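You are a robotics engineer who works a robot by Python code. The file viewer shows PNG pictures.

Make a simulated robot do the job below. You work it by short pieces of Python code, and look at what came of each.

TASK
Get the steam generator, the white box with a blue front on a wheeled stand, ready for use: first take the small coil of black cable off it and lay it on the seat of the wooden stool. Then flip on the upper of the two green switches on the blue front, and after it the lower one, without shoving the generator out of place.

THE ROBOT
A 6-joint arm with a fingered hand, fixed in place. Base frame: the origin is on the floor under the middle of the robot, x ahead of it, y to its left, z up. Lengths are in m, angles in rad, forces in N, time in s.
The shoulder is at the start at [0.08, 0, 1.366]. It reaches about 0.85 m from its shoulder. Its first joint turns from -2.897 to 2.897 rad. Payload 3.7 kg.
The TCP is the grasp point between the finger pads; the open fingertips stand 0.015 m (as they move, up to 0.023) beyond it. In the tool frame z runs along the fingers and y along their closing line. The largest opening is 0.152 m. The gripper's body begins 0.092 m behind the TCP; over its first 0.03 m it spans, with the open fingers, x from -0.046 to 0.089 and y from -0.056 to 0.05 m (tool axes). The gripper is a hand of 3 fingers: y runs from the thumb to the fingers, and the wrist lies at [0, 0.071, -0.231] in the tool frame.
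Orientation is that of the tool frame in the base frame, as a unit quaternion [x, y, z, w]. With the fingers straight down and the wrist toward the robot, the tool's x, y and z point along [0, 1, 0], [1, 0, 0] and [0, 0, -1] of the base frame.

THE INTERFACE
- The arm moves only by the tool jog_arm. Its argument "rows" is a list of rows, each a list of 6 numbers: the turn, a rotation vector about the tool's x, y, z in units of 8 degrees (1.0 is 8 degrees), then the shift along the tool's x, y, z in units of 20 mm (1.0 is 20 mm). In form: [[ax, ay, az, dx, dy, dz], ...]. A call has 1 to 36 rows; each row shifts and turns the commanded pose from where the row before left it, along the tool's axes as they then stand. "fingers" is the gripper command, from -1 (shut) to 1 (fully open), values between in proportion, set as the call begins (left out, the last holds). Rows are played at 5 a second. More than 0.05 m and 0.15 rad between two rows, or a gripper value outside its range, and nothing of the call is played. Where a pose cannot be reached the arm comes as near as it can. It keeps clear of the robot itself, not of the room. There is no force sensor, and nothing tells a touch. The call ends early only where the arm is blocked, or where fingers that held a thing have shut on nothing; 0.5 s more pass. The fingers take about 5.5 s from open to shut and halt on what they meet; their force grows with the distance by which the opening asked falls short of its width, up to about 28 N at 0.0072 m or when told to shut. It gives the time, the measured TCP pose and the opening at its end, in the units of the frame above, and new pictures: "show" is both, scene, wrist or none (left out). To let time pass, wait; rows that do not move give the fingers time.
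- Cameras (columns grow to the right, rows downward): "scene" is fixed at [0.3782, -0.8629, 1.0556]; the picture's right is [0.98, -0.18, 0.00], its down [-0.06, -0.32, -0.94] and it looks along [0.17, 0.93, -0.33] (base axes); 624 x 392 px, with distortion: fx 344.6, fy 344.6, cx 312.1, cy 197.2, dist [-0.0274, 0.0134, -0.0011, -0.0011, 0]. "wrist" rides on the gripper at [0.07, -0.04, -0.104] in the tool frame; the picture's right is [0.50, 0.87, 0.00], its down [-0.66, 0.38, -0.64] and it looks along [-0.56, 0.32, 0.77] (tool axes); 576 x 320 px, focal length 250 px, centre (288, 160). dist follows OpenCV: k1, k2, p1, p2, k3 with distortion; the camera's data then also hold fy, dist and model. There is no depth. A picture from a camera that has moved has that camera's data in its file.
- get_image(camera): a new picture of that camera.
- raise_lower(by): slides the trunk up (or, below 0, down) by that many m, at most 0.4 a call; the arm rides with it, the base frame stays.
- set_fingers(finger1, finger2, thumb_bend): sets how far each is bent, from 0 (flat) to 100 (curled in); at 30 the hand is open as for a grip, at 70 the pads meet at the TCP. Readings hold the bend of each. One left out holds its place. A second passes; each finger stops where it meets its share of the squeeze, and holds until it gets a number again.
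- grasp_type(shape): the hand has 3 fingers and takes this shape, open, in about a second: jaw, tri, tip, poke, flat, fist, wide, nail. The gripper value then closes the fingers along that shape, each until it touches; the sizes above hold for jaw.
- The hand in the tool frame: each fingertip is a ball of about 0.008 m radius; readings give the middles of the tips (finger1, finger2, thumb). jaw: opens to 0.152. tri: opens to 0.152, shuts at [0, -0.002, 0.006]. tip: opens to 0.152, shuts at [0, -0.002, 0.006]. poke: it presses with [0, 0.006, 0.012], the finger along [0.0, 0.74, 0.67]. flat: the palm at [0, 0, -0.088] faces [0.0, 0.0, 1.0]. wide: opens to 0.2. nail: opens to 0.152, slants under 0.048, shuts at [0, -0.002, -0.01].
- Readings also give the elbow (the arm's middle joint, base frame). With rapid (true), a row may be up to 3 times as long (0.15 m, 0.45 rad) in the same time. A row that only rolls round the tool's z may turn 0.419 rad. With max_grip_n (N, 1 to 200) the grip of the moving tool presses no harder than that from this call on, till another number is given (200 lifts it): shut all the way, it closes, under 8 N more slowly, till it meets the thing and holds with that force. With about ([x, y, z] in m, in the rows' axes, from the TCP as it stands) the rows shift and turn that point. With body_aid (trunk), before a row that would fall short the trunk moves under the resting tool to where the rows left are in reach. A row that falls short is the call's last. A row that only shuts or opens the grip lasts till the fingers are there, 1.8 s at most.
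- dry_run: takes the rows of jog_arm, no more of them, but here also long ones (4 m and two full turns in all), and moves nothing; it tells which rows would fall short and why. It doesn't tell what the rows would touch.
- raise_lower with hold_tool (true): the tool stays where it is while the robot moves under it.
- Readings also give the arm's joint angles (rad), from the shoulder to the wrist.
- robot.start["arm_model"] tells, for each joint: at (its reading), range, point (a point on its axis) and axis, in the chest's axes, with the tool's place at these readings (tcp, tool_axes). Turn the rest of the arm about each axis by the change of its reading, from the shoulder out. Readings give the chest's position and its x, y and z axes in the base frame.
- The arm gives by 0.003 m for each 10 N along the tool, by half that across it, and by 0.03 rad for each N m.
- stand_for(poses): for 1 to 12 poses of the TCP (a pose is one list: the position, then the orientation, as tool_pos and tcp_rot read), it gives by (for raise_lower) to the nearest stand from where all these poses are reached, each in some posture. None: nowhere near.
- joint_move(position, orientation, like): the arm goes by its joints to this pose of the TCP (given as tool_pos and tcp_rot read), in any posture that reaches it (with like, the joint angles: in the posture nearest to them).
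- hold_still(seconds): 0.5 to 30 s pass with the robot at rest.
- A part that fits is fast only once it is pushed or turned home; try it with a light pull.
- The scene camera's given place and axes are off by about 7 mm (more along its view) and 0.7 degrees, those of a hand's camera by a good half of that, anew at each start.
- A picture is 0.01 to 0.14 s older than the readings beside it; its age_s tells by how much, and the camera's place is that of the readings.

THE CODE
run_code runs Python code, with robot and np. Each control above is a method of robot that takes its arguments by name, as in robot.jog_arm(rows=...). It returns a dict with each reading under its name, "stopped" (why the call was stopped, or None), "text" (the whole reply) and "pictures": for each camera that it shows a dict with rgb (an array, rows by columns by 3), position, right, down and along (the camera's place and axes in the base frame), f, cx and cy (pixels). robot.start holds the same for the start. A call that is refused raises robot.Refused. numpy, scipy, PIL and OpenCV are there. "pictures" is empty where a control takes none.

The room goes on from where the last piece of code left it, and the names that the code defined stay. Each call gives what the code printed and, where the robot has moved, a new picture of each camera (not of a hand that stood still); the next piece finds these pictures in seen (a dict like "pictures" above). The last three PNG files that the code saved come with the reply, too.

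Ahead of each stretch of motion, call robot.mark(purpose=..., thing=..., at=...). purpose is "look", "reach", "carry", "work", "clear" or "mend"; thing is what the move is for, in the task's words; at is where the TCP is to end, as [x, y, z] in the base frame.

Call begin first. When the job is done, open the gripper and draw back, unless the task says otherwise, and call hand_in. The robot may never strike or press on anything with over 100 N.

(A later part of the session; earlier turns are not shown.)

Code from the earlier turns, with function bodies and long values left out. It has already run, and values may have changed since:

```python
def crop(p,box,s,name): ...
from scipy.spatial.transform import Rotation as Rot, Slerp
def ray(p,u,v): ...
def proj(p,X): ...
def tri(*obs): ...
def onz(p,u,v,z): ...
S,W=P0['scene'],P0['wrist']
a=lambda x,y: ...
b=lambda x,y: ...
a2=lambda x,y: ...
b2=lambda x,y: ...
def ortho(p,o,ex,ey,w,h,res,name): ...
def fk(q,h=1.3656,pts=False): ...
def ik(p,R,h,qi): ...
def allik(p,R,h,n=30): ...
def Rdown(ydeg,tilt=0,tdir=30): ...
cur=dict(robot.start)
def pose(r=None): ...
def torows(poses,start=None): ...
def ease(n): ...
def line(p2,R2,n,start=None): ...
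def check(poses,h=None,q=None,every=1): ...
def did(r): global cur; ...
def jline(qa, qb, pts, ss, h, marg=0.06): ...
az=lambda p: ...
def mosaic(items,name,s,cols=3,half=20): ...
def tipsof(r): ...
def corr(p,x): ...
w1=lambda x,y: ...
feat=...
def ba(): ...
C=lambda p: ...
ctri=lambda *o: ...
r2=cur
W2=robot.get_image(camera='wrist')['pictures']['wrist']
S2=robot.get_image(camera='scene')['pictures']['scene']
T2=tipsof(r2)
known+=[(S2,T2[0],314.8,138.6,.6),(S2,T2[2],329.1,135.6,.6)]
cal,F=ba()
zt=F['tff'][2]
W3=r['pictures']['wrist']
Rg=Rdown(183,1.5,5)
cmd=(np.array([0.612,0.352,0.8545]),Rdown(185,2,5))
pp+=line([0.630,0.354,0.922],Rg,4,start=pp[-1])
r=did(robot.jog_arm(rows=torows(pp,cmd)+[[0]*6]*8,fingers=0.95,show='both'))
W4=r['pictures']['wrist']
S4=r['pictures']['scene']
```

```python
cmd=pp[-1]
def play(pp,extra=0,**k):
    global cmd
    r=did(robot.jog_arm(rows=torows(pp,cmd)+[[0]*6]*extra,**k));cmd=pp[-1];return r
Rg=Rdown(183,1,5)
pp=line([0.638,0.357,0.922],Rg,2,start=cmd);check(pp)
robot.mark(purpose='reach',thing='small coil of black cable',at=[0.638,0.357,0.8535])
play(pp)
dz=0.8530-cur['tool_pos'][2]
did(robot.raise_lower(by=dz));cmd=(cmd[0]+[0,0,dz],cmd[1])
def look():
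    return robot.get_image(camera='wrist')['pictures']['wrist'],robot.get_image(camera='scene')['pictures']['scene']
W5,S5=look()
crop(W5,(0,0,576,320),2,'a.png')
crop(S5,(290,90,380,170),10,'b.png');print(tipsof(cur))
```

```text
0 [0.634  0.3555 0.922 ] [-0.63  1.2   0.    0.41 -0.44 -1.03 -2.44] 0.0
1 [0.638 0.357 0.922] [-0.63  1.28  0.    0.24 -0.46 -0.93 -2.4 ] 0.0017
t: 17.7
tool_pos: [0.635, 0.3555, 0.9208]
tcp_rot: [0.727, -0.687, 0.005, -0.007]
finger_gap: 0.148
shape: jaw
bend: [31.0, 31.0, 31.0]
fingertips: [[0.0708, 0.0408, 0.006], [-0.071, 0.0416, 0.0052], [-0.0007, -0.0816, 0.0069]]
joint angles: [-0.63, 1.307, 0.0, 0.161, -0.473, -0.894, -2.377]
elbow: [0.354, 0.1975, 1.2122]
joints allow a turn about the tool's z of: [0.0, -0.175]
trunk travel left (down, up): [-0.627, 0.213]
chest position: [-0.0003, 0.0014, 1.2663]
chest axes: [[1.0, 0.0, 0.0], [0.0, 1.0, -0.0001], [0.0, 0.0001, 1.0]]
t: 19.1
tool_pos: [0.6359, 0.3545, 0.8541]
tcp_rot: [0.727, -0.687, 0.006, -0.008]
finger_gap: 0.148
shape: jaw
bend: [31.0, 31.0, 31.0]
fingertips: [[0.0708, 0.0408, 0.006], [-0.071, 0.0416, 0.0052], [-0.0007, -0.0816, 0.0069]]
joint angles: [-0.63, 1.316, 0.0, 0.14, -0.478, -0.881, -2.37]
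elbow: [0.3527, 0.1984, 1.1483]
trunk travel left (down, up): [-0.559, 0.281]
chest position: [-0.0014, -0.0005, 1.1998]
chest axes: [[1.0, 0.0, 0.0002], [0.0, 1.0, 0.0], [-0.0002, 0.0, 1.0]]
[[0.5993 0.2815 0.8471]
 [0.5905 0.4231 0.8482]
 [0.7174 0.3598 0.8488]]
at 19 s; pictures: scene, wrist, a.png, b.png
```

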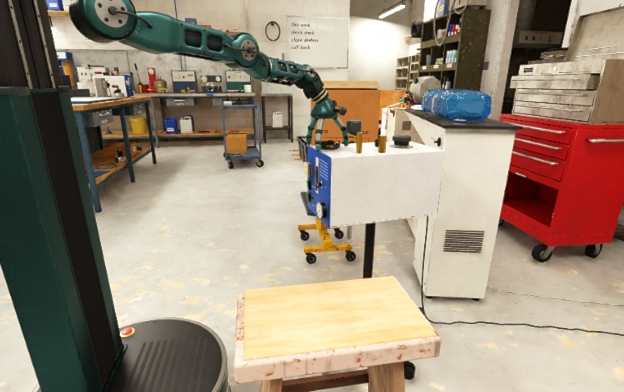

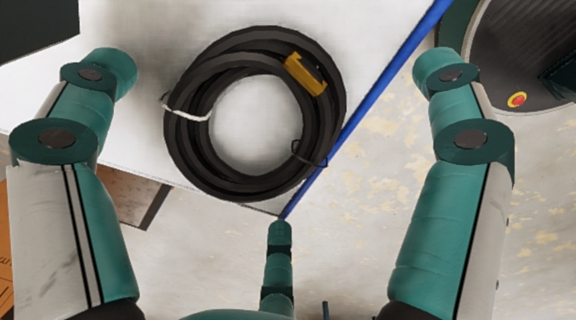

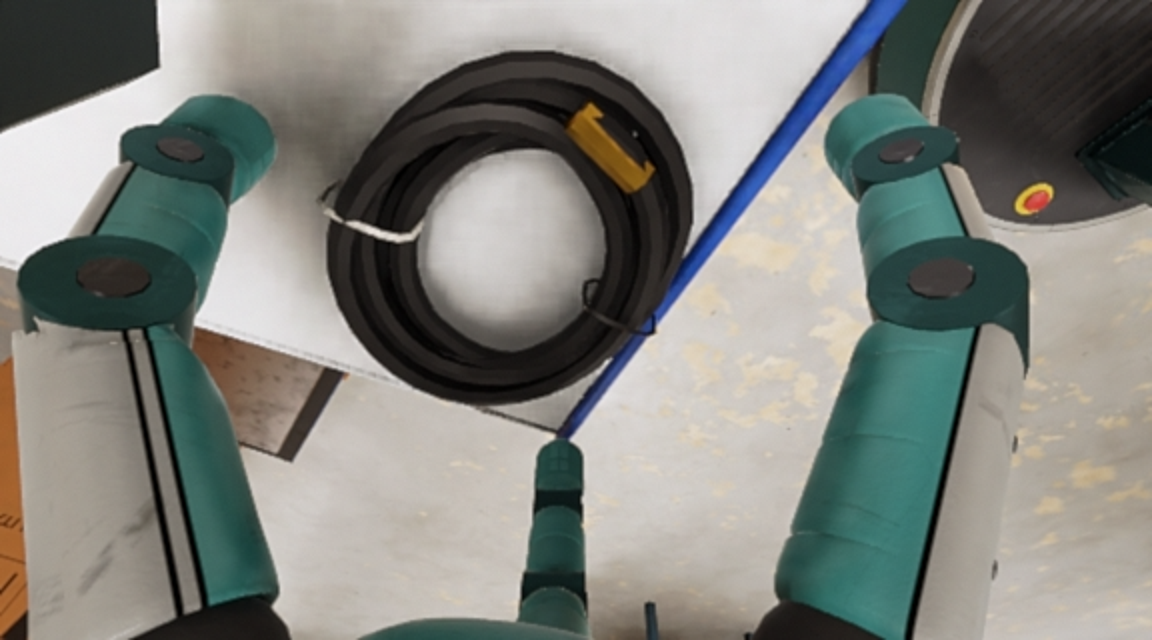

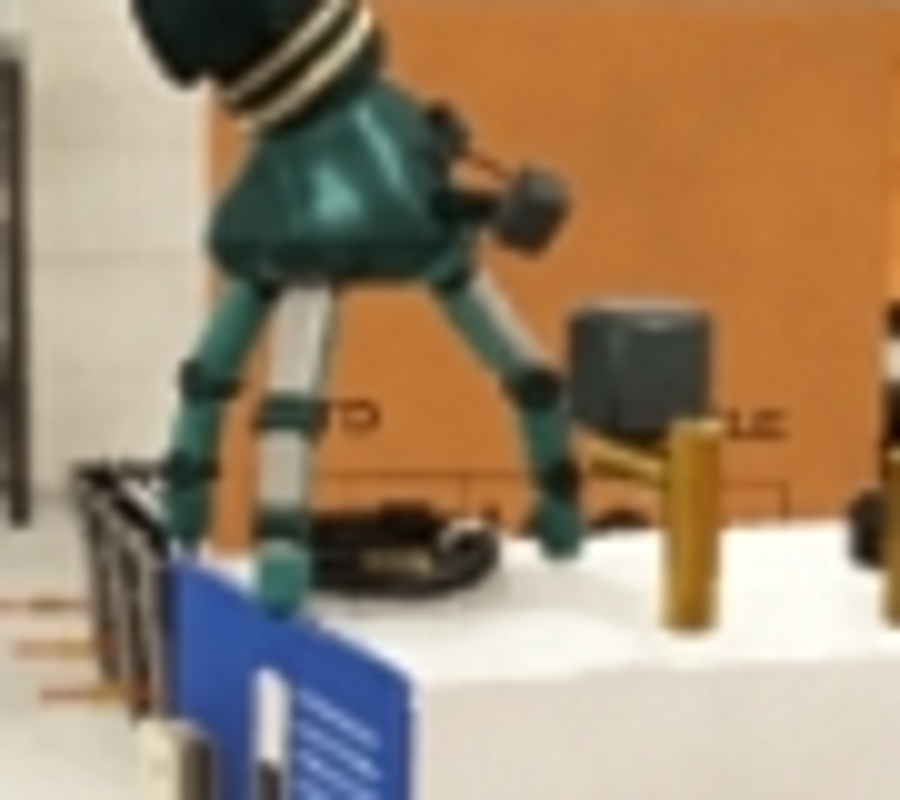

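```python
r=did(robot.jog_arm(rows=[[0]*6]*2,fingers=-1,max_grip_n=15,show='both'))
W6,S6=r['pictures']['wrist'],r['pictures']['scene'];rgrip=r
crop(W6,(0,0,576,320),2,'a.png')
crop(S6,(290,90,380,170),10,'b.png');print(tipsof(cur))
```

```text
t: 22.9
tool_pos: [0.6359, 0.3543, 0.8524]
tcp_rot: [0.727, -0.686, 0.006, -0.008]
finger_gap: 0.0904
shape: jaw
bend: [51.0, 48.0, 43.0]
fingertips: [[0.0385, 0.0231, 0.0058], [-0.0428, 0.0249, 0.0061], [-0.0002, -0.0651, 0.0057]]
joint angles: [-0.628, 1.314, 0.0, 0.14, -0.476, -0.881, -2.37]
elbow: [0.3528, 0.1996, 1.1476]
joints allow a turn about the tool's z of: [0.0, 0.0]
trunk travel left (down, up): [-0.559, 0.281]
chest position: [-0.001, -0.0004, 1.1998]
chest axes: [[1.0, -0.0001, -0.0002], [0.0001, 1.0, -0.0001], [0.0002, 0.0001, 1.0]]
[[0.6152 0.3145 0.8461]
 [0.6087 0.3956 0.8459]
 [0.701  0.3583 0.848 ]]
at 23 s; pictures: scene, wrist, a.png, b.png
```

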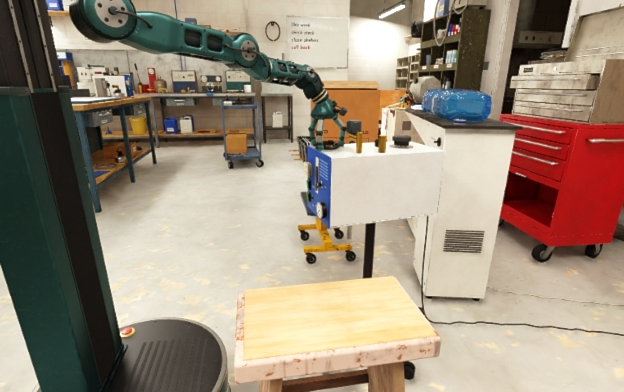

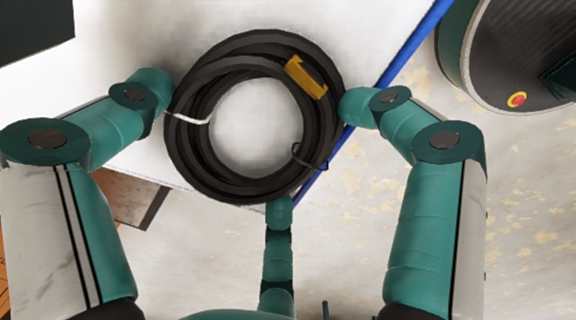

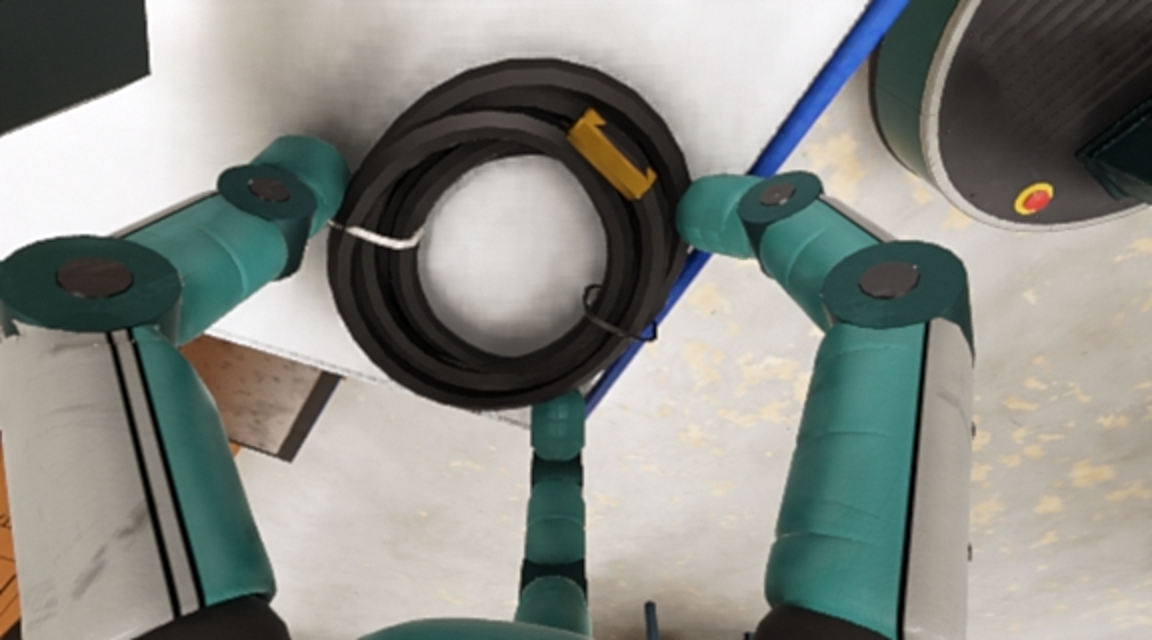

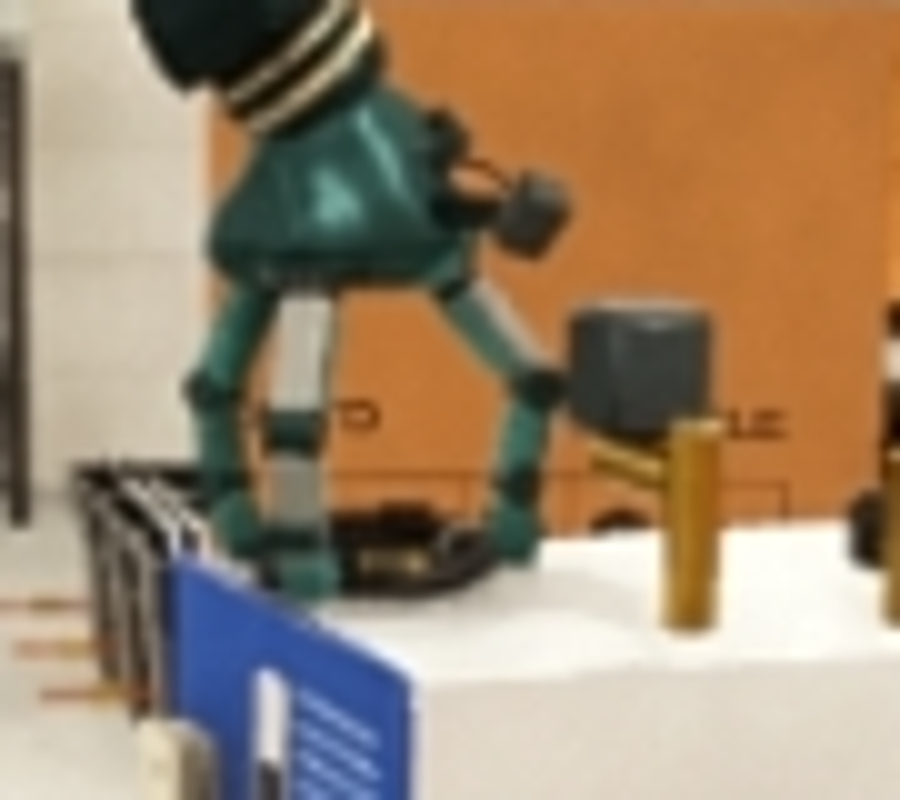

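```python
def spline(pts,n):
    from scipy.interpolate import make_interp_spline,PchipInterpolator
    pts=np.array(pts,float);t=np.r_[0,np.cumsum(np.linalg.norm(np.diff(pts,axis=0),axis=1))];t/=t[-1]
    return PchipInterpolator(t,pts)(n)
cmd=pose()
c0=cmd[0]
v=np.array([.006,.010,.014,.018,.024,.03]+[.034]*12+[.028,.018,.008]);s=np.cumsum(v)/v.sum()
pts=spline([c0,c0+[-0.004,-0.002,0.022],[0.595,0.318,0.897],[0.565,0.15,0.90],[0.548,-0.138,0.87]],s)
pp=[(p,Rdown(183+(140-183)*np.clip((k-0.1)/0.9,0,1),1,5+(-43)*k)) for p,k in zip(pts,s)]
check(pp,every=2)
d=robot.dry_run(rows=torows(pp,cmd))['text'];print(d)
if d.startswith('every'):
    robot.mark(purpose='carry',thing='small coil of black cable',at=[0.548,-0.138,0.527])
    r=play(pp,show='both')
    W7,S7=r['pictures']['wrist'],r['pictures']['scene'];r7=r
    crop(W7,(0,0,576,320),2,'a.png')
    crop(S7,(260,90,420,220),7,'b.png');print(tipsof(cur),(proj(C(S7),tipsof(cur))-[260,90])*7)
```

```text
0 [0.6354 0.3541 0.8589] [-0.63  1.35  0.    0.08 -0.49 -0.86 -2.35] 0.0
1 [0.6337 0.3533 0.8688] [-0.63  1.39  0.    0.03 -0.49 -0.86 -2.35] 0.0016
2 [0.6295 0.3509 0.8782] [-0.63  1.4   0.    0.03 -0.48 -0.89 -2.36] 0.0057
3 [0.6174 0.3422 0.8877] [-0.63  1.42  0.    0.03 -0.47 -0.95 -2.38] 0.0164
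4 [0.5992 0.3248 0.8959] [-0.63  1.44  0.    0.03 -0.47 -1.03 -2.39] 0.0326
5 [0.5893 0.3025 0.8977] [-0.61  1.44  0.    0.03 -0.47 -1.09 -2.38] 0.045
6 [0.5816 0.273  0.8987] [-0.58  1.44  0.    0.03 -0.48 -1.15 -2.37] 0.0583
7 [0.5755 0.2402 0.8993] [-0.54  1.44  0.    0.03 -0.48 -1.2  -2.38] 0.0712
8 [0.5708 0.2058 0.8998] [-0.49  1.44  0.    0.03 -0.47 -1.24 -2.39] 0.0831
9 [0.567  0.1715 0.9   ] [-0.43  1.44  0.    0.03 -0.47 -1.28 -2.41] 0.0933
10 [0.564  0.1388 0.8999] [-0.38  1.43  0.    0.03 -0.46 -1.3  -2.42] 0.1017
11 [0.5611 0.1067 0.8992] [-0.32  1.43  0.    0.03 -0.45 -1.32 -2.44] 0.1088
12 [0.5583 0.0746 0.8975] [-0.25  1.42  0.    0.03 -0.45 -1.33 -2.46] 0.1145
13 [0.5557 0.0424 0.8951] [-0.19  1.42  0.    0.03 -0.44 -1.34 -2.47] 0.1189
14 [0.5534 0.0102 0.8919] [-0.12  1.41  0.    0.03 -0.43 -1.33 -2.49] 0.1217
15 [ 0.5515 -0.022   0.8881] [-0.05  1.4   0.    0.03 -0.42 -1.32 -2.51] 0.1228
16 [ 0.5499 -0.0543  0.8837] [ 0.02  1.4   0.    0.03 -0.4  -1.3  -2.53] 0.1222
17 [ 0.5487 -0.0866  0.8788] [ 0.1   1.39  0.    0.03 -0.39 -1.28 -2.54] 0.1199
18 [ 0.5482 -0.1132  0.8743] [ 0.15  1.38  0.    0.03 -0.38 -1.25 -2.55] 0.1166
19 [ 0.548  -0.1304  0.8714] [ 0.19  1.38  0.    0.03 -0.38 -1.24 -2.56] 0.1139
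20 [ 0.548 -0.138  0.87 ] [ 0.21  1.38  0.    0.03 -0.38 -1.23 -2.56] 0.1125
every row is in reach
fingertips at the last pose, as now bent (base frame): [[0.504, -0.152, 0.865], [0.555, -0.088, 0.865], [0.596, -0.179, 0.866]]
t: 27.7
tool_pos: [0.5469, -0.137, 0.8712]
tcp_rot: [-0.421, 0.907, -0.009, 0.002]
finger_gap: 0.0904
shape: jaw
bend: [51.0, 48.0, 43.0]
fingertips: [[0.0385, 0.0231, 0.0058], [-0.0428, 0.0249, 0.0061], [-0.0002, -0.0651, 0.0057]]
joint angles: [0.211, 0.578, 0.0, 1.819, -0.325, -1.735, -2.813]
elbow: [0.2926, -0.0472, 0.9315]
joints allow a turn about the tool's z of: [0.873, -0.175]
trunk travel left (down, up): [-0.559, 0.281]
chest position: [-0.0006, -0.0008, 1.1986]
chest axes: [[1.0, 0.0, -0.0002], [0.0, 1.0, -0.0001], [0.0002, 0.0001, 1.0]]
[[ 0.5045 -0.1516  0.8651]
 [ 0.5556 -0.0883  0.8645]
 [ 0.5968 -0.1789  0.8667]] [[366.1536 614.4848]
 [482.6561 563.0818]
 [677.4798 620.9059]]
at 28 s; pictures: scene, wrist, a.png, b.png
```

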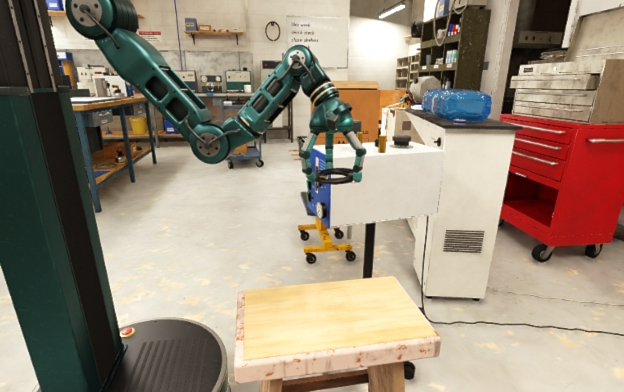

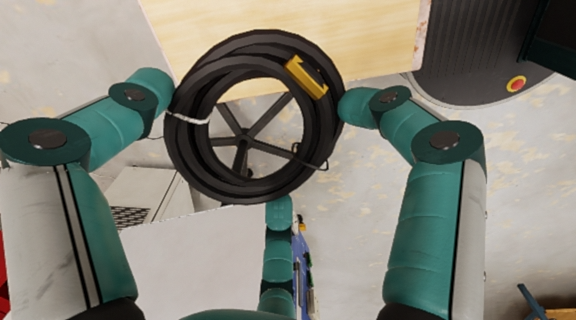

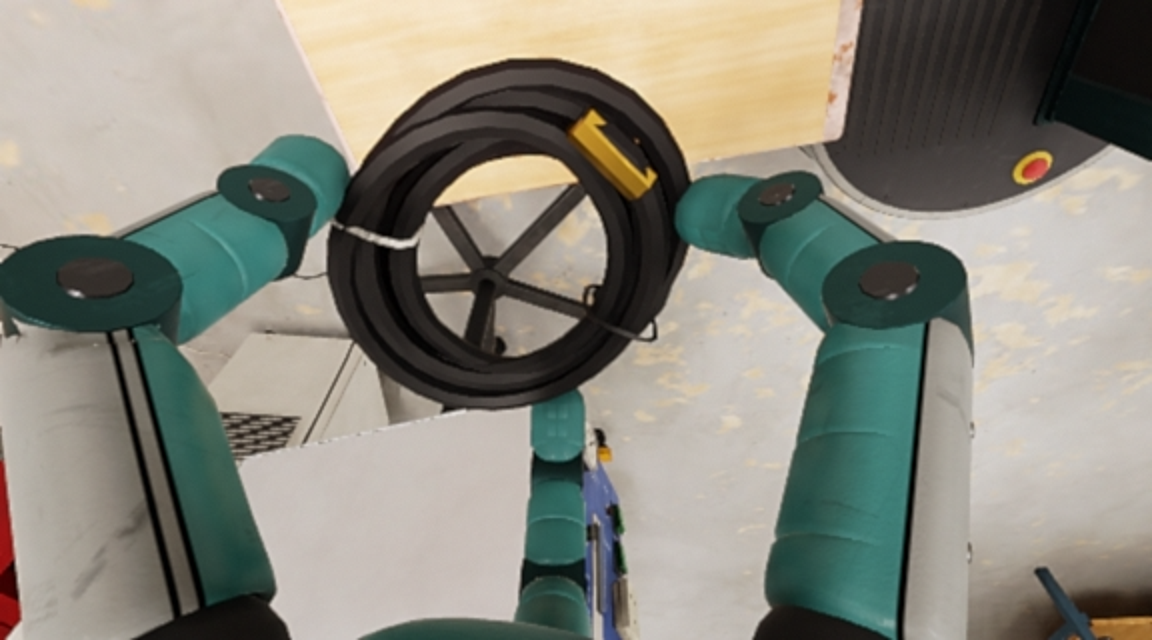

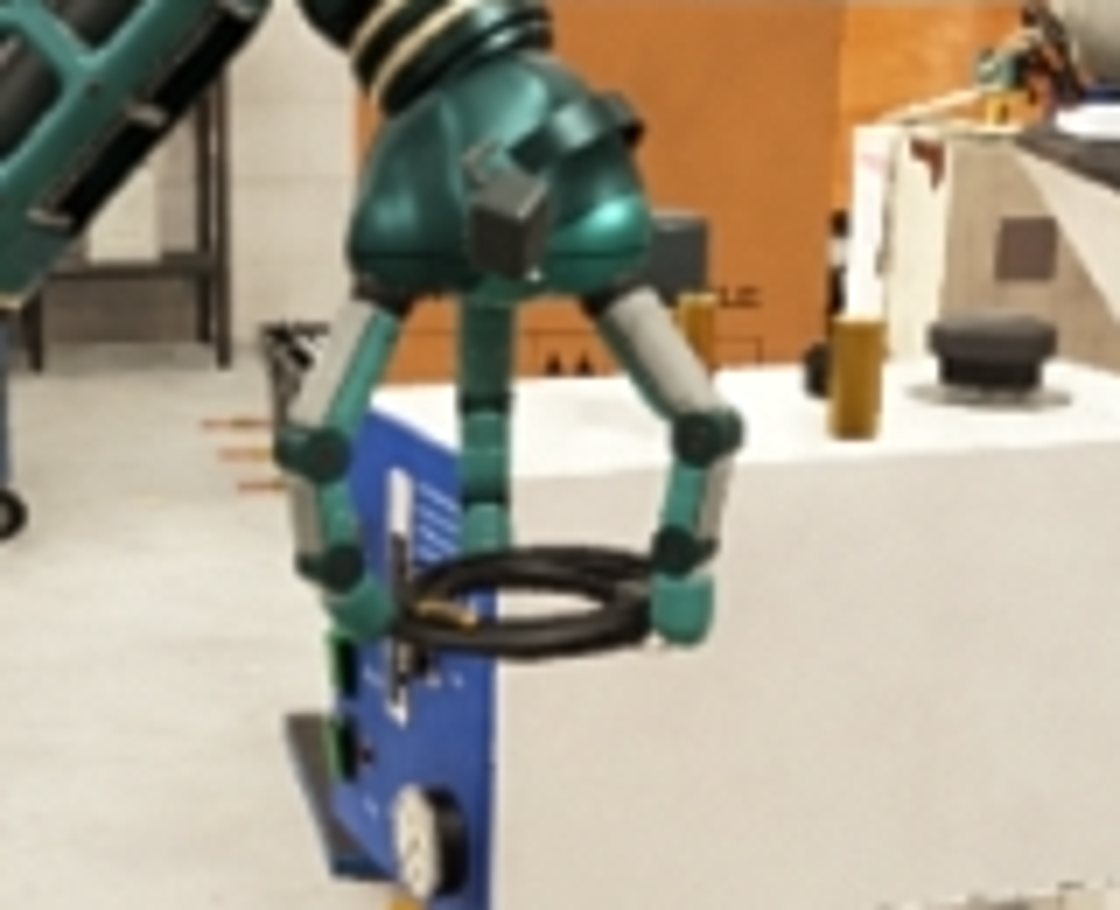

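```python
T7=tipsof(r7)
known+=[(S7,T7[0],260+368/7,90+614/7,.6),(S7,T7[2],260+681/7,90+618/7,.6)]
feat['s1'].append((W7,412,70.5))
cal,F=ba()
def Rpush(yaw,pitch,roll):
    # tool z along yaw, pitched down; roll 0 = tool y up
    z=np.array([np.cos(np.radians(yaw))*np.cos(np.radians(pitch)),np.sin(np.radians(yaw))*np.cos(np.radians(pitch)),-np.sin(np.radians(pitch))])
    y=np.array([0,0,1.])-z*z[2];y/=np.linalg.norm(y)
    return np.stack([np.cross(y,z),y,z],1)@Rot.from_rotvec([0,0,np.radians(roll)]).as_matrix()
for h in (0.9,1.0,1.1):
    for pitch in (0,15,30):
        for roll in (0,45):
            sol=allik([0.575,0.39,0.67],Rpush(8.4,pitch,roll),h,8)
            print(h,pitch,roll,[(q.round(2),fk(q,h,True)[2][3].round(2)) for q in sol])
crop(W7,(280,220,340,320),10,'a.png')
crop(W,(335,85,380,135),20,'b.png')
crop(S,(296,170,326,210),20,'c.png')
```

```text
k [-0.2  0.1] k [-0.4 -0.1] k [ 0.3 -0.4] k [ 0.5 -0.4] k [-0.3 -0.3] k [-0.6 -0.7] k [-1.5  0. ] k [-4.1 -2. ] k [0.1 0.2] k [-0.3 -0.5] k [-0.9  1.6] k [0.2 0.2] k [-0.5  0.6] k [ 0.1 -0.1] k [-0.1  0.2] tfn [-0.  0.] tfn [0. 0.] tff [0.5 0.2] tff [-0.  -0.1] tff [-0.2 -0.4] tff [0.2 0.4] gauge [ 0.3 -0.2] gauge [-0.2 -0.2] yel [0.  0.4] yel [0.8 0.2] yel [-1.1 -0. ] yel [0.8 0. ] s1 [-0.3 -0.1] s1 [-0.2 -0.3] s1 [-0.3 -0.1] s2 [-0.6 -0.2] s2 [ 0.4 -0. ] s3 [0.2 0.2] s3 [-0.2  0.1] loop [ 0.6 -0. ] loop [-0.3 -0.1] loop [ 0.4 -0. ] knob [ 0. -0.] knob [-0. -0.] tie [ 0.7 -0. ] tie [ 0.4 -0.1] 
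[ 0.0178 -0.0117 -0.0078  0.0012 -0.0008 -0.004   0.0055  0.0008 -0.0032
  0.0054  0.001  -0.0013]
tfn [0.623  0.1895 0.8344] [0.0019 0.0027 0.002 ]
tff [0.5885 0.4276 0.8365] [0.0007 0.0009 0.0012]
gauge [0.5948 0.2318 0.6448] [0.002  0.0025 0.0028]
yel [0.6482 0.3143 0.8515] [0.0006 0.0007 0.0017]
s1 [ 0.3374 -0.0156  0.5114] [0.0017 0.0019 0.0028]
s2 [ 0.3385 -0.2757  0.5101] [0.0024 0.0035 0.0035]
s3 [ 0.7755 -0.0131  0.51  ] [0.0027 0.0032 0.0033]
loop [0.6264 0.3506 0.849 ] [0.0006 0.0008 0.0016]
knob [0.5996 0.2581 0.7288] [0.0019 0.0024 0.0025]
tie [0.6751 0.3597 0.8443] [0.001  0.0011 0.0019]
0.9 0 0 [(array([-0.93,  0.55,  0.  ,  1.6 , -0.57, -1.47,  0.63]), array([0.2 , 0.17, 0.63]))]
0.9 0 45 [(array([-0.84,  0.43,  0.  ,  1.73, -0.16, -1.07,  1.07]), array([0.2 , 0.13, 0.6 ]))]
0.9 15 0 [(array([-0.89,  0.68,  0.  ,  1.59, -0.41, -1.78,  0.56]), array([0.23, 0.19, 0.66]))]
0.9 15 45 [(array([-0.81,  0.56,  0.  ,  1.75, -0.03, -1.42,  1.11]), array([0.22, 0.15, 0.63]))]
0.9 30 0 []
0.9 30 45 [(array([-0.76,  0.71,  0.  ,  1.66,  0.12, -1.7 ,  1.2 ]), array([0.26, 0.17, 0.66]))]
1.0 0 0 [(array([-0.93,  0.46,  0.  ,  1.36, -0.62, -1.19,  0.82]), array([0.19, 0.15, 0.71]))]
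1.0 0 45 [(array([-0.84,  0.35,  0.  ,  1.47, -0.21, -0.73,  1.15]), array([0.18, 0.11, 0.69]))]
1.0 15 0 [(array([-0.89,  0.55,  0.  ,  1.42, -0.4 , -1.5 ,  0.67]), array([0.21, 0.16, 0.73]))]
1.0 15 45 [(array([-0.81,  0.43,  0.  ,  1.56, -0.03, -1.11,  1.12]), array([0.2 , 0.13, 0.7 ]))]
1.0 30 0 [(array([-0.83,  0.69,  0.  ,  1.34, -0.22, -1.76,  0.61]), array([0.24, 0.18, 0.76]))]
1.0 30 45 [(array([-0.76,  0.56,  0.  ,  1.53,  0.12, -1.42,  1.17]), array([0.23, 0.15, 0.73]))]
1.1 0 0 [(array([-0.93,  0.49,  0.  ,  0.92, -0.78, -0.88,  1.13]), array([0.2 , 0.15, 0.82]))]
1.1 0 45 [(array([-0.84,  0.38,  0.  ,  1.03, -0.43, -0.35,  1.4 ]), array([0.19, 0.12, 0.8 ]))]
1.1 15 0 [(array([-0.89,  0.53,  0.  ,  1.09, -0.43, -1.17,  0.82]), array([0.21, 0.16, 0.82]))]
1.1 15 45 [(array([-0.81,  0.4 ,  0.  ,  1.23, -0.04, -0.74,  1.14]), array([0.19, 0.12, 0.8 ]))]
1.1 30 0 [(array([-0.83,  0.63,  0.  ,  1.07, -0.22, -1.43,  0.69]), array([0.23, 0.17, 0.85]))]
1.1 30 45 [(array([-0.76,  0.49,  0.  ,  1.26,  0.13, -1.08,  1.12]), array([0.22, 0.13, 0.82]))]
at 28 s; pictures: a.png, b.png, c.png
```

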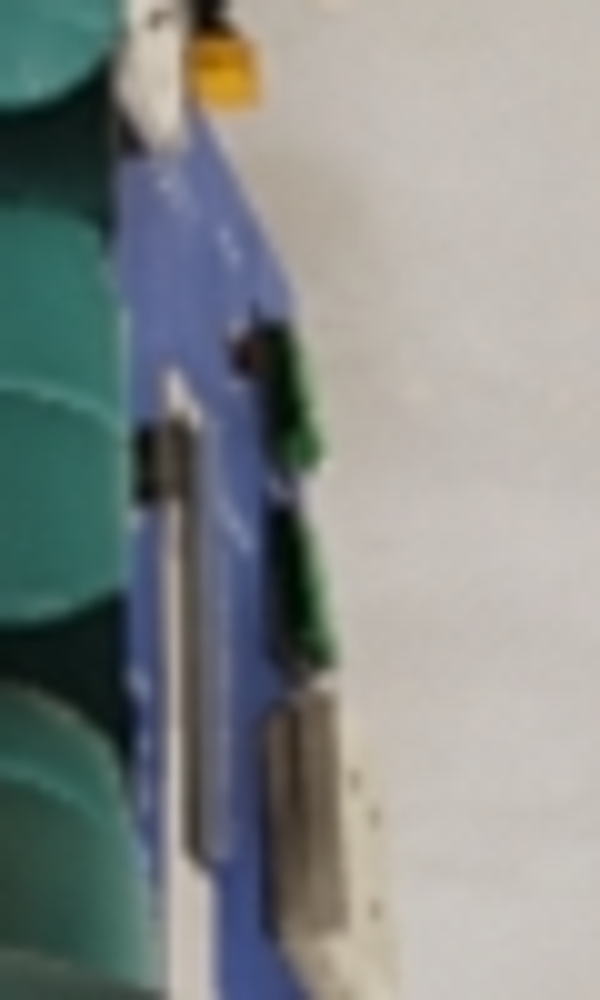

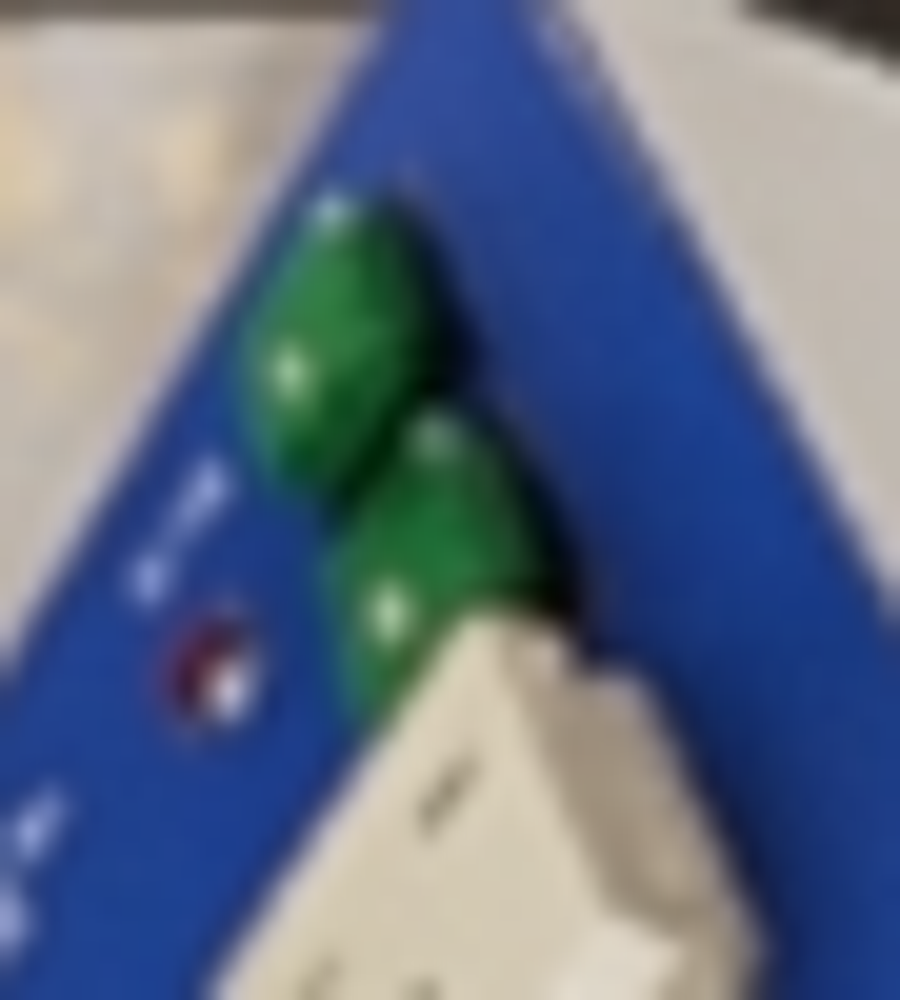

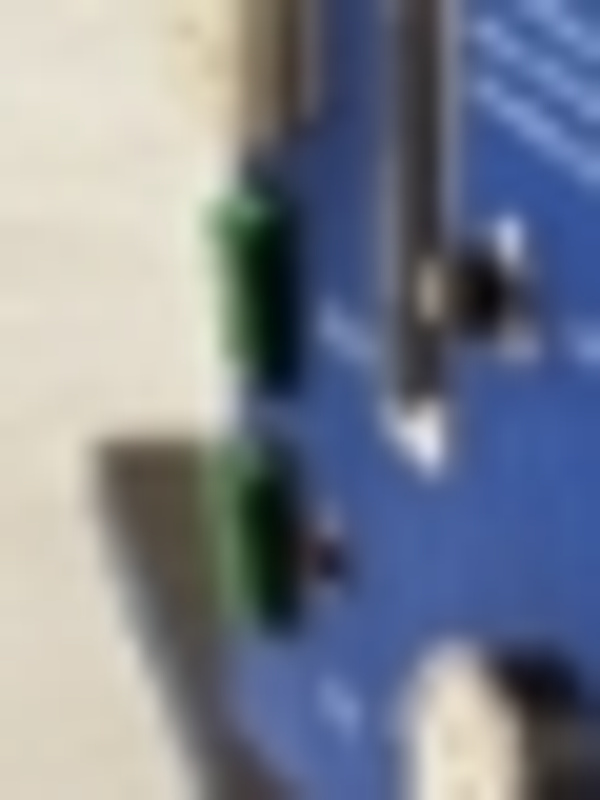

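```python
did(robot.raise_lower(by=-0.2));cmd=(cmd[0]+[0,0,-0.2],cmd[1])
pp=line([0.548,-0.138,0.545],cmd[1],8,start=cmd);q=check(pp,every=4);print(fk(q,1.0,True)[2][3])
r=play(pp,show='both');r8=r
W8,S8=r['pictures']['wrist'],r['pictures']['scene']
crop(W8,(0,0,576,320),2,'a.png')
crop(S8,(280,260,380,340),10,'b.png');print(tipsof(cur),(proj(C(S8),tipsof(cur))-[280,260])*10)
```

```text
t: 30.7
tool_pos: [0.5476, -0.1378, 0.6726]
tcp_rot: [-0.421, 0.907, -0.007, 0.001]
finger_gap: 0.0901
shape: jaw
bend: [51.0, 48.0, 43.0]
fingertips: [[0.0385, 0.0231, 0.0058], [-0.0428, 0.0249, 0.0061], [-0.0002, -0.0651, 0.0057]]
joint angles: [0.215, 0.581, 0.0, 1.815, -0.319, -1.737, -2.815]
elbow: [0.2883, -0.0464, 0.7351]
trunk travel left (down, up): [-0.359, 0.481]
chest position: [0.0003, 0.0004, 0.9986]
chest axes: [[1.0, 0.0, -0.0001], [0.0, 1.0, 0.0001], [0.0001, -0.0001, 1.0]]
0 [ 0.548  -0.138   0.6631] [ 0.22  0.57  0.    1.8  -0.31 -1.71 -2.81] 0.0
4 [ 0.548  -0.138   0.5867] [ 0.22  0.45  0.    1.68 -0.31 -1.48 -2.74] 0.0
7 [ 0.548 -0.138  0.545] [ 0.22  0.41  0.    1.59 -0.32 -1.35 -2.69] 0.0
[ 0.2435 -0.0359  0.7006]
t: 32.8
tool_pos: [0.5437, -0.1376, 0.5465]
tcp_rot: [-0.421, 0.907, -0.007, 0.001]
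finger_gap: 0.09
shape: jaw
bend: [51.0, 48.0, 43.0]
fingertips: [[0.039, 0.0216, 0.006], [-0.0428, 0.0249, 0.0061], [-0.0002, -0.0651, 0.0057]]
joint angles: [0.213, 0.401, 0.0, 1.597, -0.323, -1.36, -2.691]
elbow: [0.2429, -0.0344, 0.6979]
joints allow a turn about the tool's z of: [1.396, -0.175]
trunk travel left (down, up): [-0.359, 0.481]
chest position: [0.0004, 0.0004, 0.9986]
chest axes: [[1.0, 0.0, -0.0002], [0.0, 1.0, 0.0001], [0.0002, -0.0001, 1.0]]
[[ 0.5021 -0.1535  0.5404]
 [ 0.5524 -0.0889  0.5399]
 [ 0.5936 -0.1795  0.5417]] [[312.3572 451.8135]
 [457.3657 289.644 ]
 [699.4142 472.6252]]
at 33 s; pictures: scene, wrist, a.png, b.png
```

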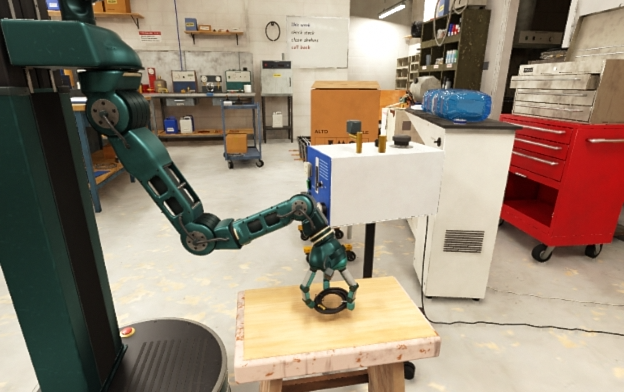

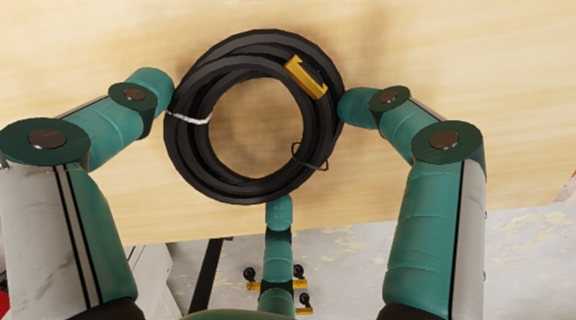

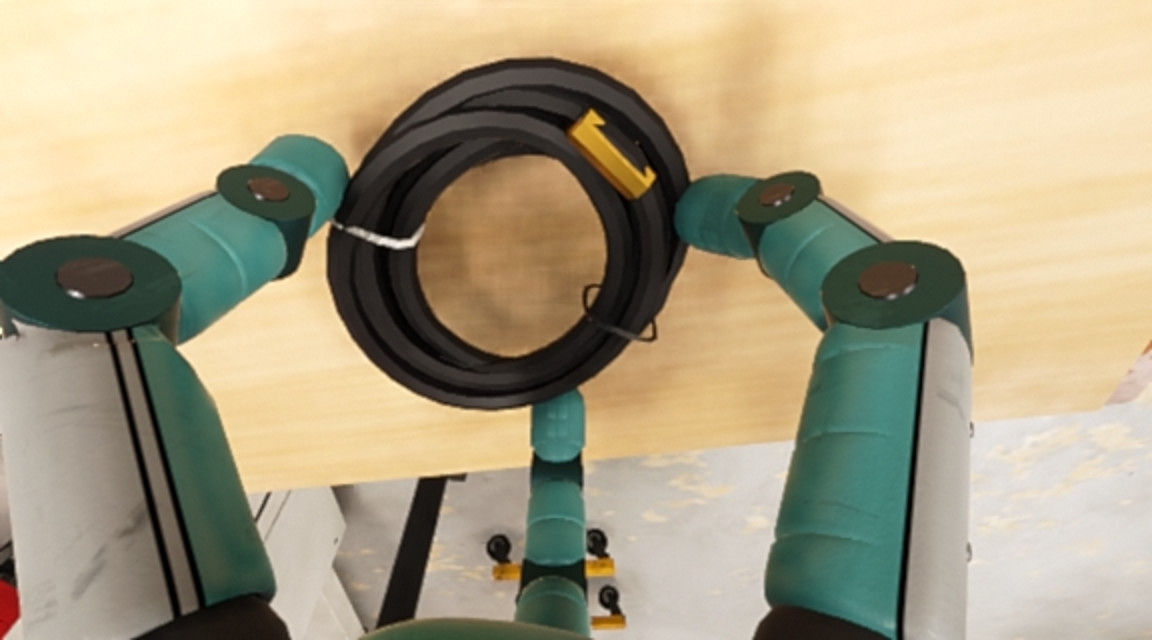

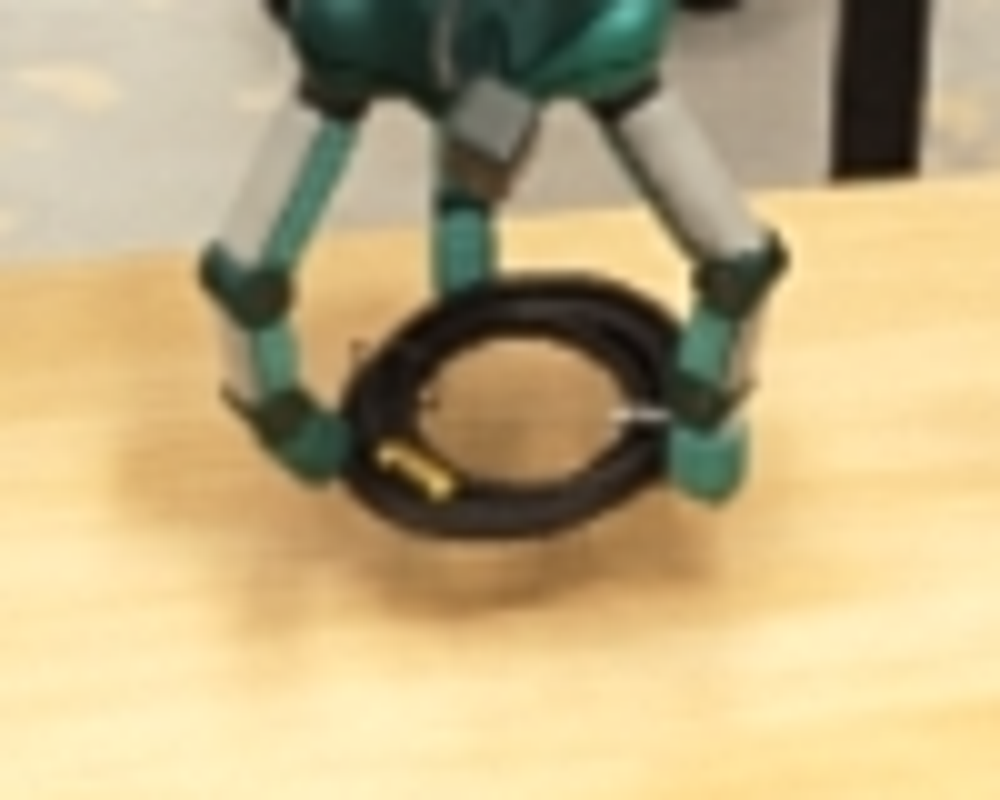

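```python
T8=tipsof(r8)
known+=[(S8,T8[0],311.7,305.2,.6),(S8,T8[2],350.7,306.9,.6)]
feat['s1'].append((W8,551,204))
cal,F=ba()
zs=np.mean([F[k][2] for k in ('s2','s3')]+[F['s1'][2]]);zT=zs+0.8524-F['tff'][2];print(zs,zT)
dz=zT-cur['tool_pos'][2]
pp=[(cmd[0]+[0,0,dz*k],cmd[1]) for k in (0.3,0.6,0.8,0.92,1)]
r=play(pp,show='both')
crop(r['pictures']['wrist'],(0,0,576,320),2,'a.png')
crop(r['pictures']['scene'],(280,260,380,340),10,'b.png')
```

```text
k [-0.2  0.2] k [-0.4 -0. ] k [ 0.2 -0.4] k [ 0.5 -0.4] k [-0.4 -0.3] k [-0.  -0.3] k [-1.4 -0.1] k [-4.8 -1.9] k [0.3 0.3] k [-0.2 -0.5] k [-1.2  1.6] k [0.2 0.1] k [-0.5  0.5] k [ 0.2 -0.1] k [0.  0.1] k [-0.1 -0.2] k [-0.5  0.1] tfn [-0.  0.] tfn [0. 0.] tff [0.5 0.2] tff [-0.1 -0.1] tff [-0.3 -0.3] tff [0.2 0.3] gauge [ 0.4 -0.2] gauge [-0.2 -0.2] yel [0.1 0.4] yel [0.8 0.2] yel [-1.2  0.1] yel [ 0.9 -0.1] s1 [ 0.1 -0.7] s1 [0.2 0.3] s1 [-1.1  0.1] s1 [0.4 0. ] s2 [-0.7 -0.2] s2 [ 0.4 -0. ] s3 [0.2 0.2] s3 [-0.2  0.1] loop [ 0.5 -0. ] loop [-0.3  0.1] loop [ 0.4 -0.1] knob [ 0. -0.] knob [-0. -0.] tie [ 0.6 -0. ] tie [ 0.3 -0.1] 
[ 0.0174 -0.0116 -0.0063  0.0007 -0.001  -0.0049  0.0064  0.0006 -0.0022
  0.0055  0.0012 -0.0016]
tfn [0.6228 0.1894 0.8342] [0.0019 0.0027 0.0019]
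tff [0.5886 0.4276 0.8364] [0.0007 0.0009 0.0012]
gauge [0.5946 0.232  0.6445] [0.002  0.0025 0.0026]
yel [0.6483 0.3141 0.8514] [0.0006 0.0007 0.0016]
s1 [ 0.3372 -0.0143  0.5083] [0.0013 0.0018 0.0013]
s2 [ 0.3374 -0.2752  0.5094] [0.0019 0.0032 0.0028]
s3 [ 0.7751 -0.0131  0.5092] [0.0024 0.0031 0.0027]
loop [0.6264 0.3505 0.849 ] [0.0006 0.0008 0.0015]
knob [0.5994 0.2582 0.7286] [0.0019 0.0024 0.0024]
tie [0.6752 0.3595 0.8441] [0.0009 0.0011 0.0019]
0.5089727261326898 0.5249371100628945
t: 34.3
tool_pos: [0.5469, -0.1372, 0.5295]
tcp_rot: [-0.421, 0.907, -0.01, 0.004]
finger_gap: 0.0901
shape: jaw
bend: [51.0, 48.0, 43.0]
fingertips: [[0.0388, 0.0236, 0.0057], [-0.0428, 0.0249, 0.0061], [-0.0002, -0.0651, 0.0057]]
joint angles: [0.213, 0.391, 0.0, 1.546, -0.328, -1.297, -2.669]
elbow: [0.2402, -0.035, 0.6972]
joints allow a turn about the tool's z of: [1.571, -0.175]
trunk travel left (down, up): [-0.359, 0.481]
chest position: [-0.0006, -0.0001, 0.9981]
chest axes: [[1.0, 0.0, 0.0008], [0.0, 1.0, -0.0002], [-0.0008, 0.0002, 1.0]]
at 34 s; pictures: scene, wrist, a.png, b.png
```

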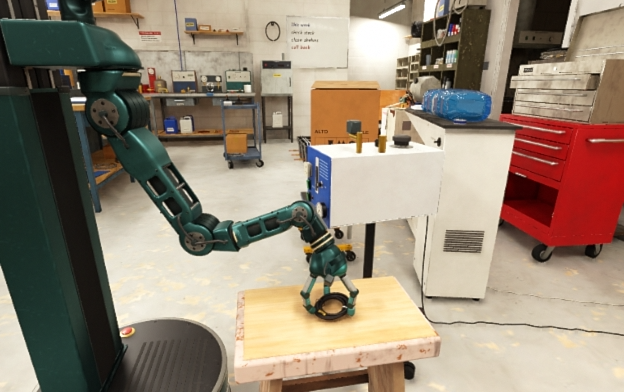

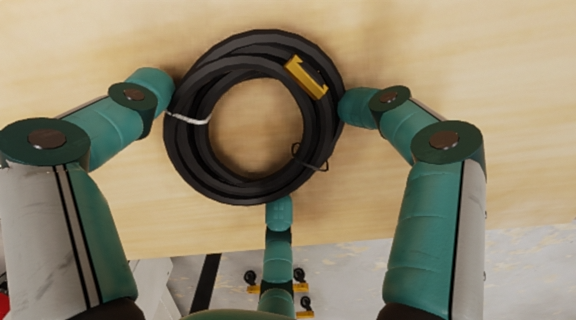

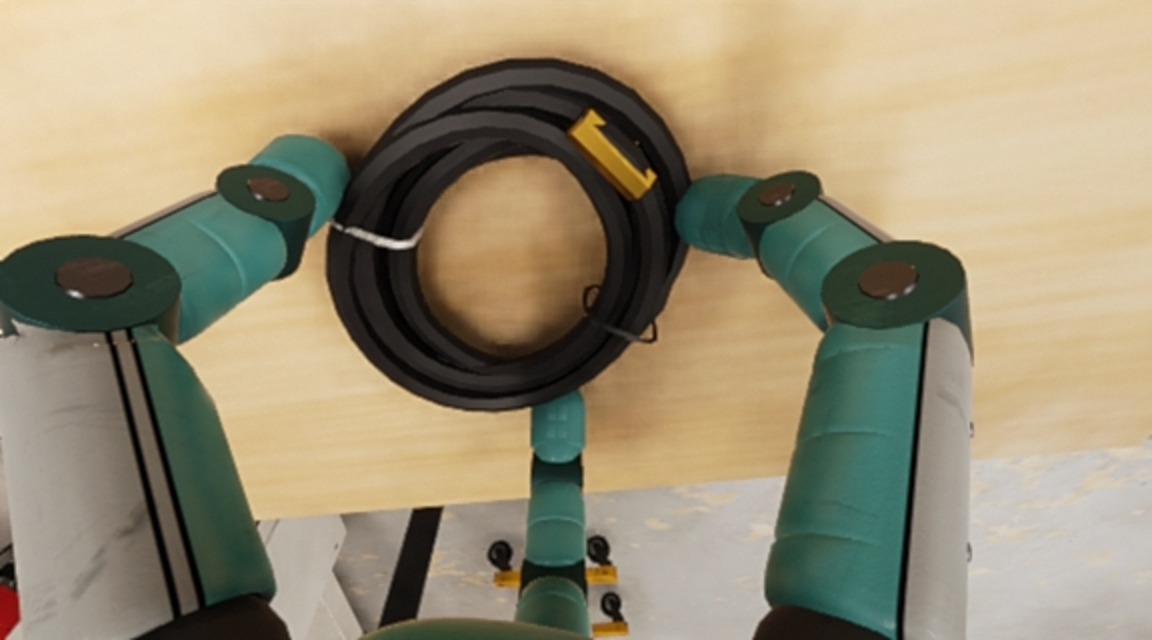

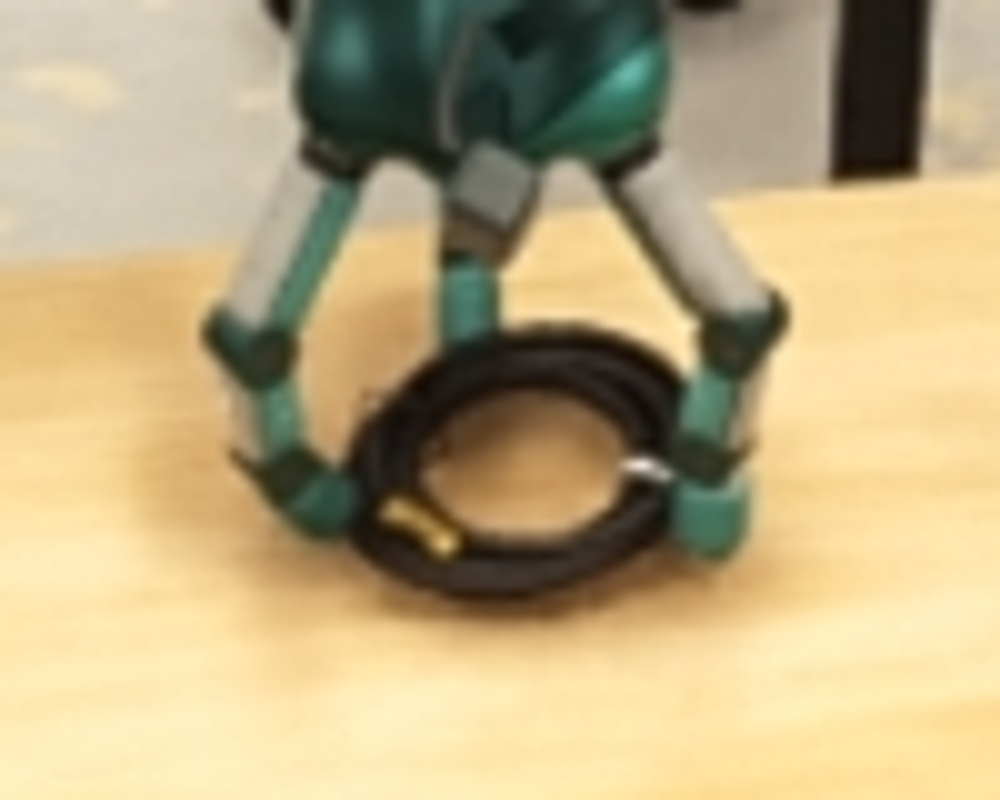

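```python
robot.mark(purpose='clear',thing='small coil of black cable',at=[0.54,-0.125,0.61])
up=[cmd]*5+[(cmd[0]+d_,cmd[1]) for d_ in np.array([[0,0,.004],[0,0,.012],[0,0,.026],[-0.001,0.001,.044],[-0.004,0.005,.064],[-0.007,0.010,.079],[-0.008,0.013,.087]])]
play(up,fingers=0.85)
robot.mark(purpose='reach',thing='upper green switch',at=[0.52,0.38,0.70])
did(robot.grasp_type(shape='poke'))
W9,S9=look()
crop(W9,(0,0,576,320),2,'a.png')
crop(S9,(270,190,390,330),8,'b.png');print(tipsof(cur))
```

```text
t: 38.3
tool_pos: [0.5382, -0.124, 0.6104]
tcp_rot: [-0.421, 0.907, -0.009, 0.002]
finger_gap: 0.1401
shape: jaw
bend: [33.0, 33.0, 33.0]
fingertips: [[0.0683, 0.0389, 0.0062], [-0.0678, 0.04, 0.006], [-0.0004, -0.0788, 0.006]]
joint angles: [0.185, 0.452, 0.0, 1.782, -0.333, -1.587, -2.744]
elbow: [0.2584, -0.0348, 0.7091]
joints allow a turn about the tool's z of: [1.047, -0.175]
trunk travel left (down, up): [-0.359, 0.481]
chest position: [-0.0005, -0.0008, 0.999]
chest axes: [[1.0, 0.0, 0.0], [0.0, 1.0, 0.0], [0.0, 0.0, 1.0]]
t: 39.9
tool_pos: [0.5383, -0.1242, 0.6099]
tcp_rot: [-0.419, 0.908, -0.008, 0.002]
finger_gap: 0.0002
shape: poke
bend: [78.0, 77.0, 94.0]
fingertips: [[0.016, 0.0086, -0.0328], [-0.0148, 0.0086, -0.0285], [-0.0006, 0.0034, 0.0047]]
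joint angles: [0.185, 0.454, 0.0, 1.78, -0.332, -1.588, -2.744]
elbow: [0.2584, -0.0348, 0.7091]
trunk travel left (down, up): [-0.359, 0.481]
chest position: [-0.0005, -0.0008, 0.999]
chest axes: [[1.0, 0.0, 0.0], [0.0, 1.0, 0.0], [0.0, 0.0, 1.0]]
[[ 0.521  -0.1304  0.6426]
 [ 0.5411 -0.107   0.6382]
 [ 0.5362 -0.1216  0.6051]]
at 40 s; pictures: scene, wrist, a.png, b.png
```

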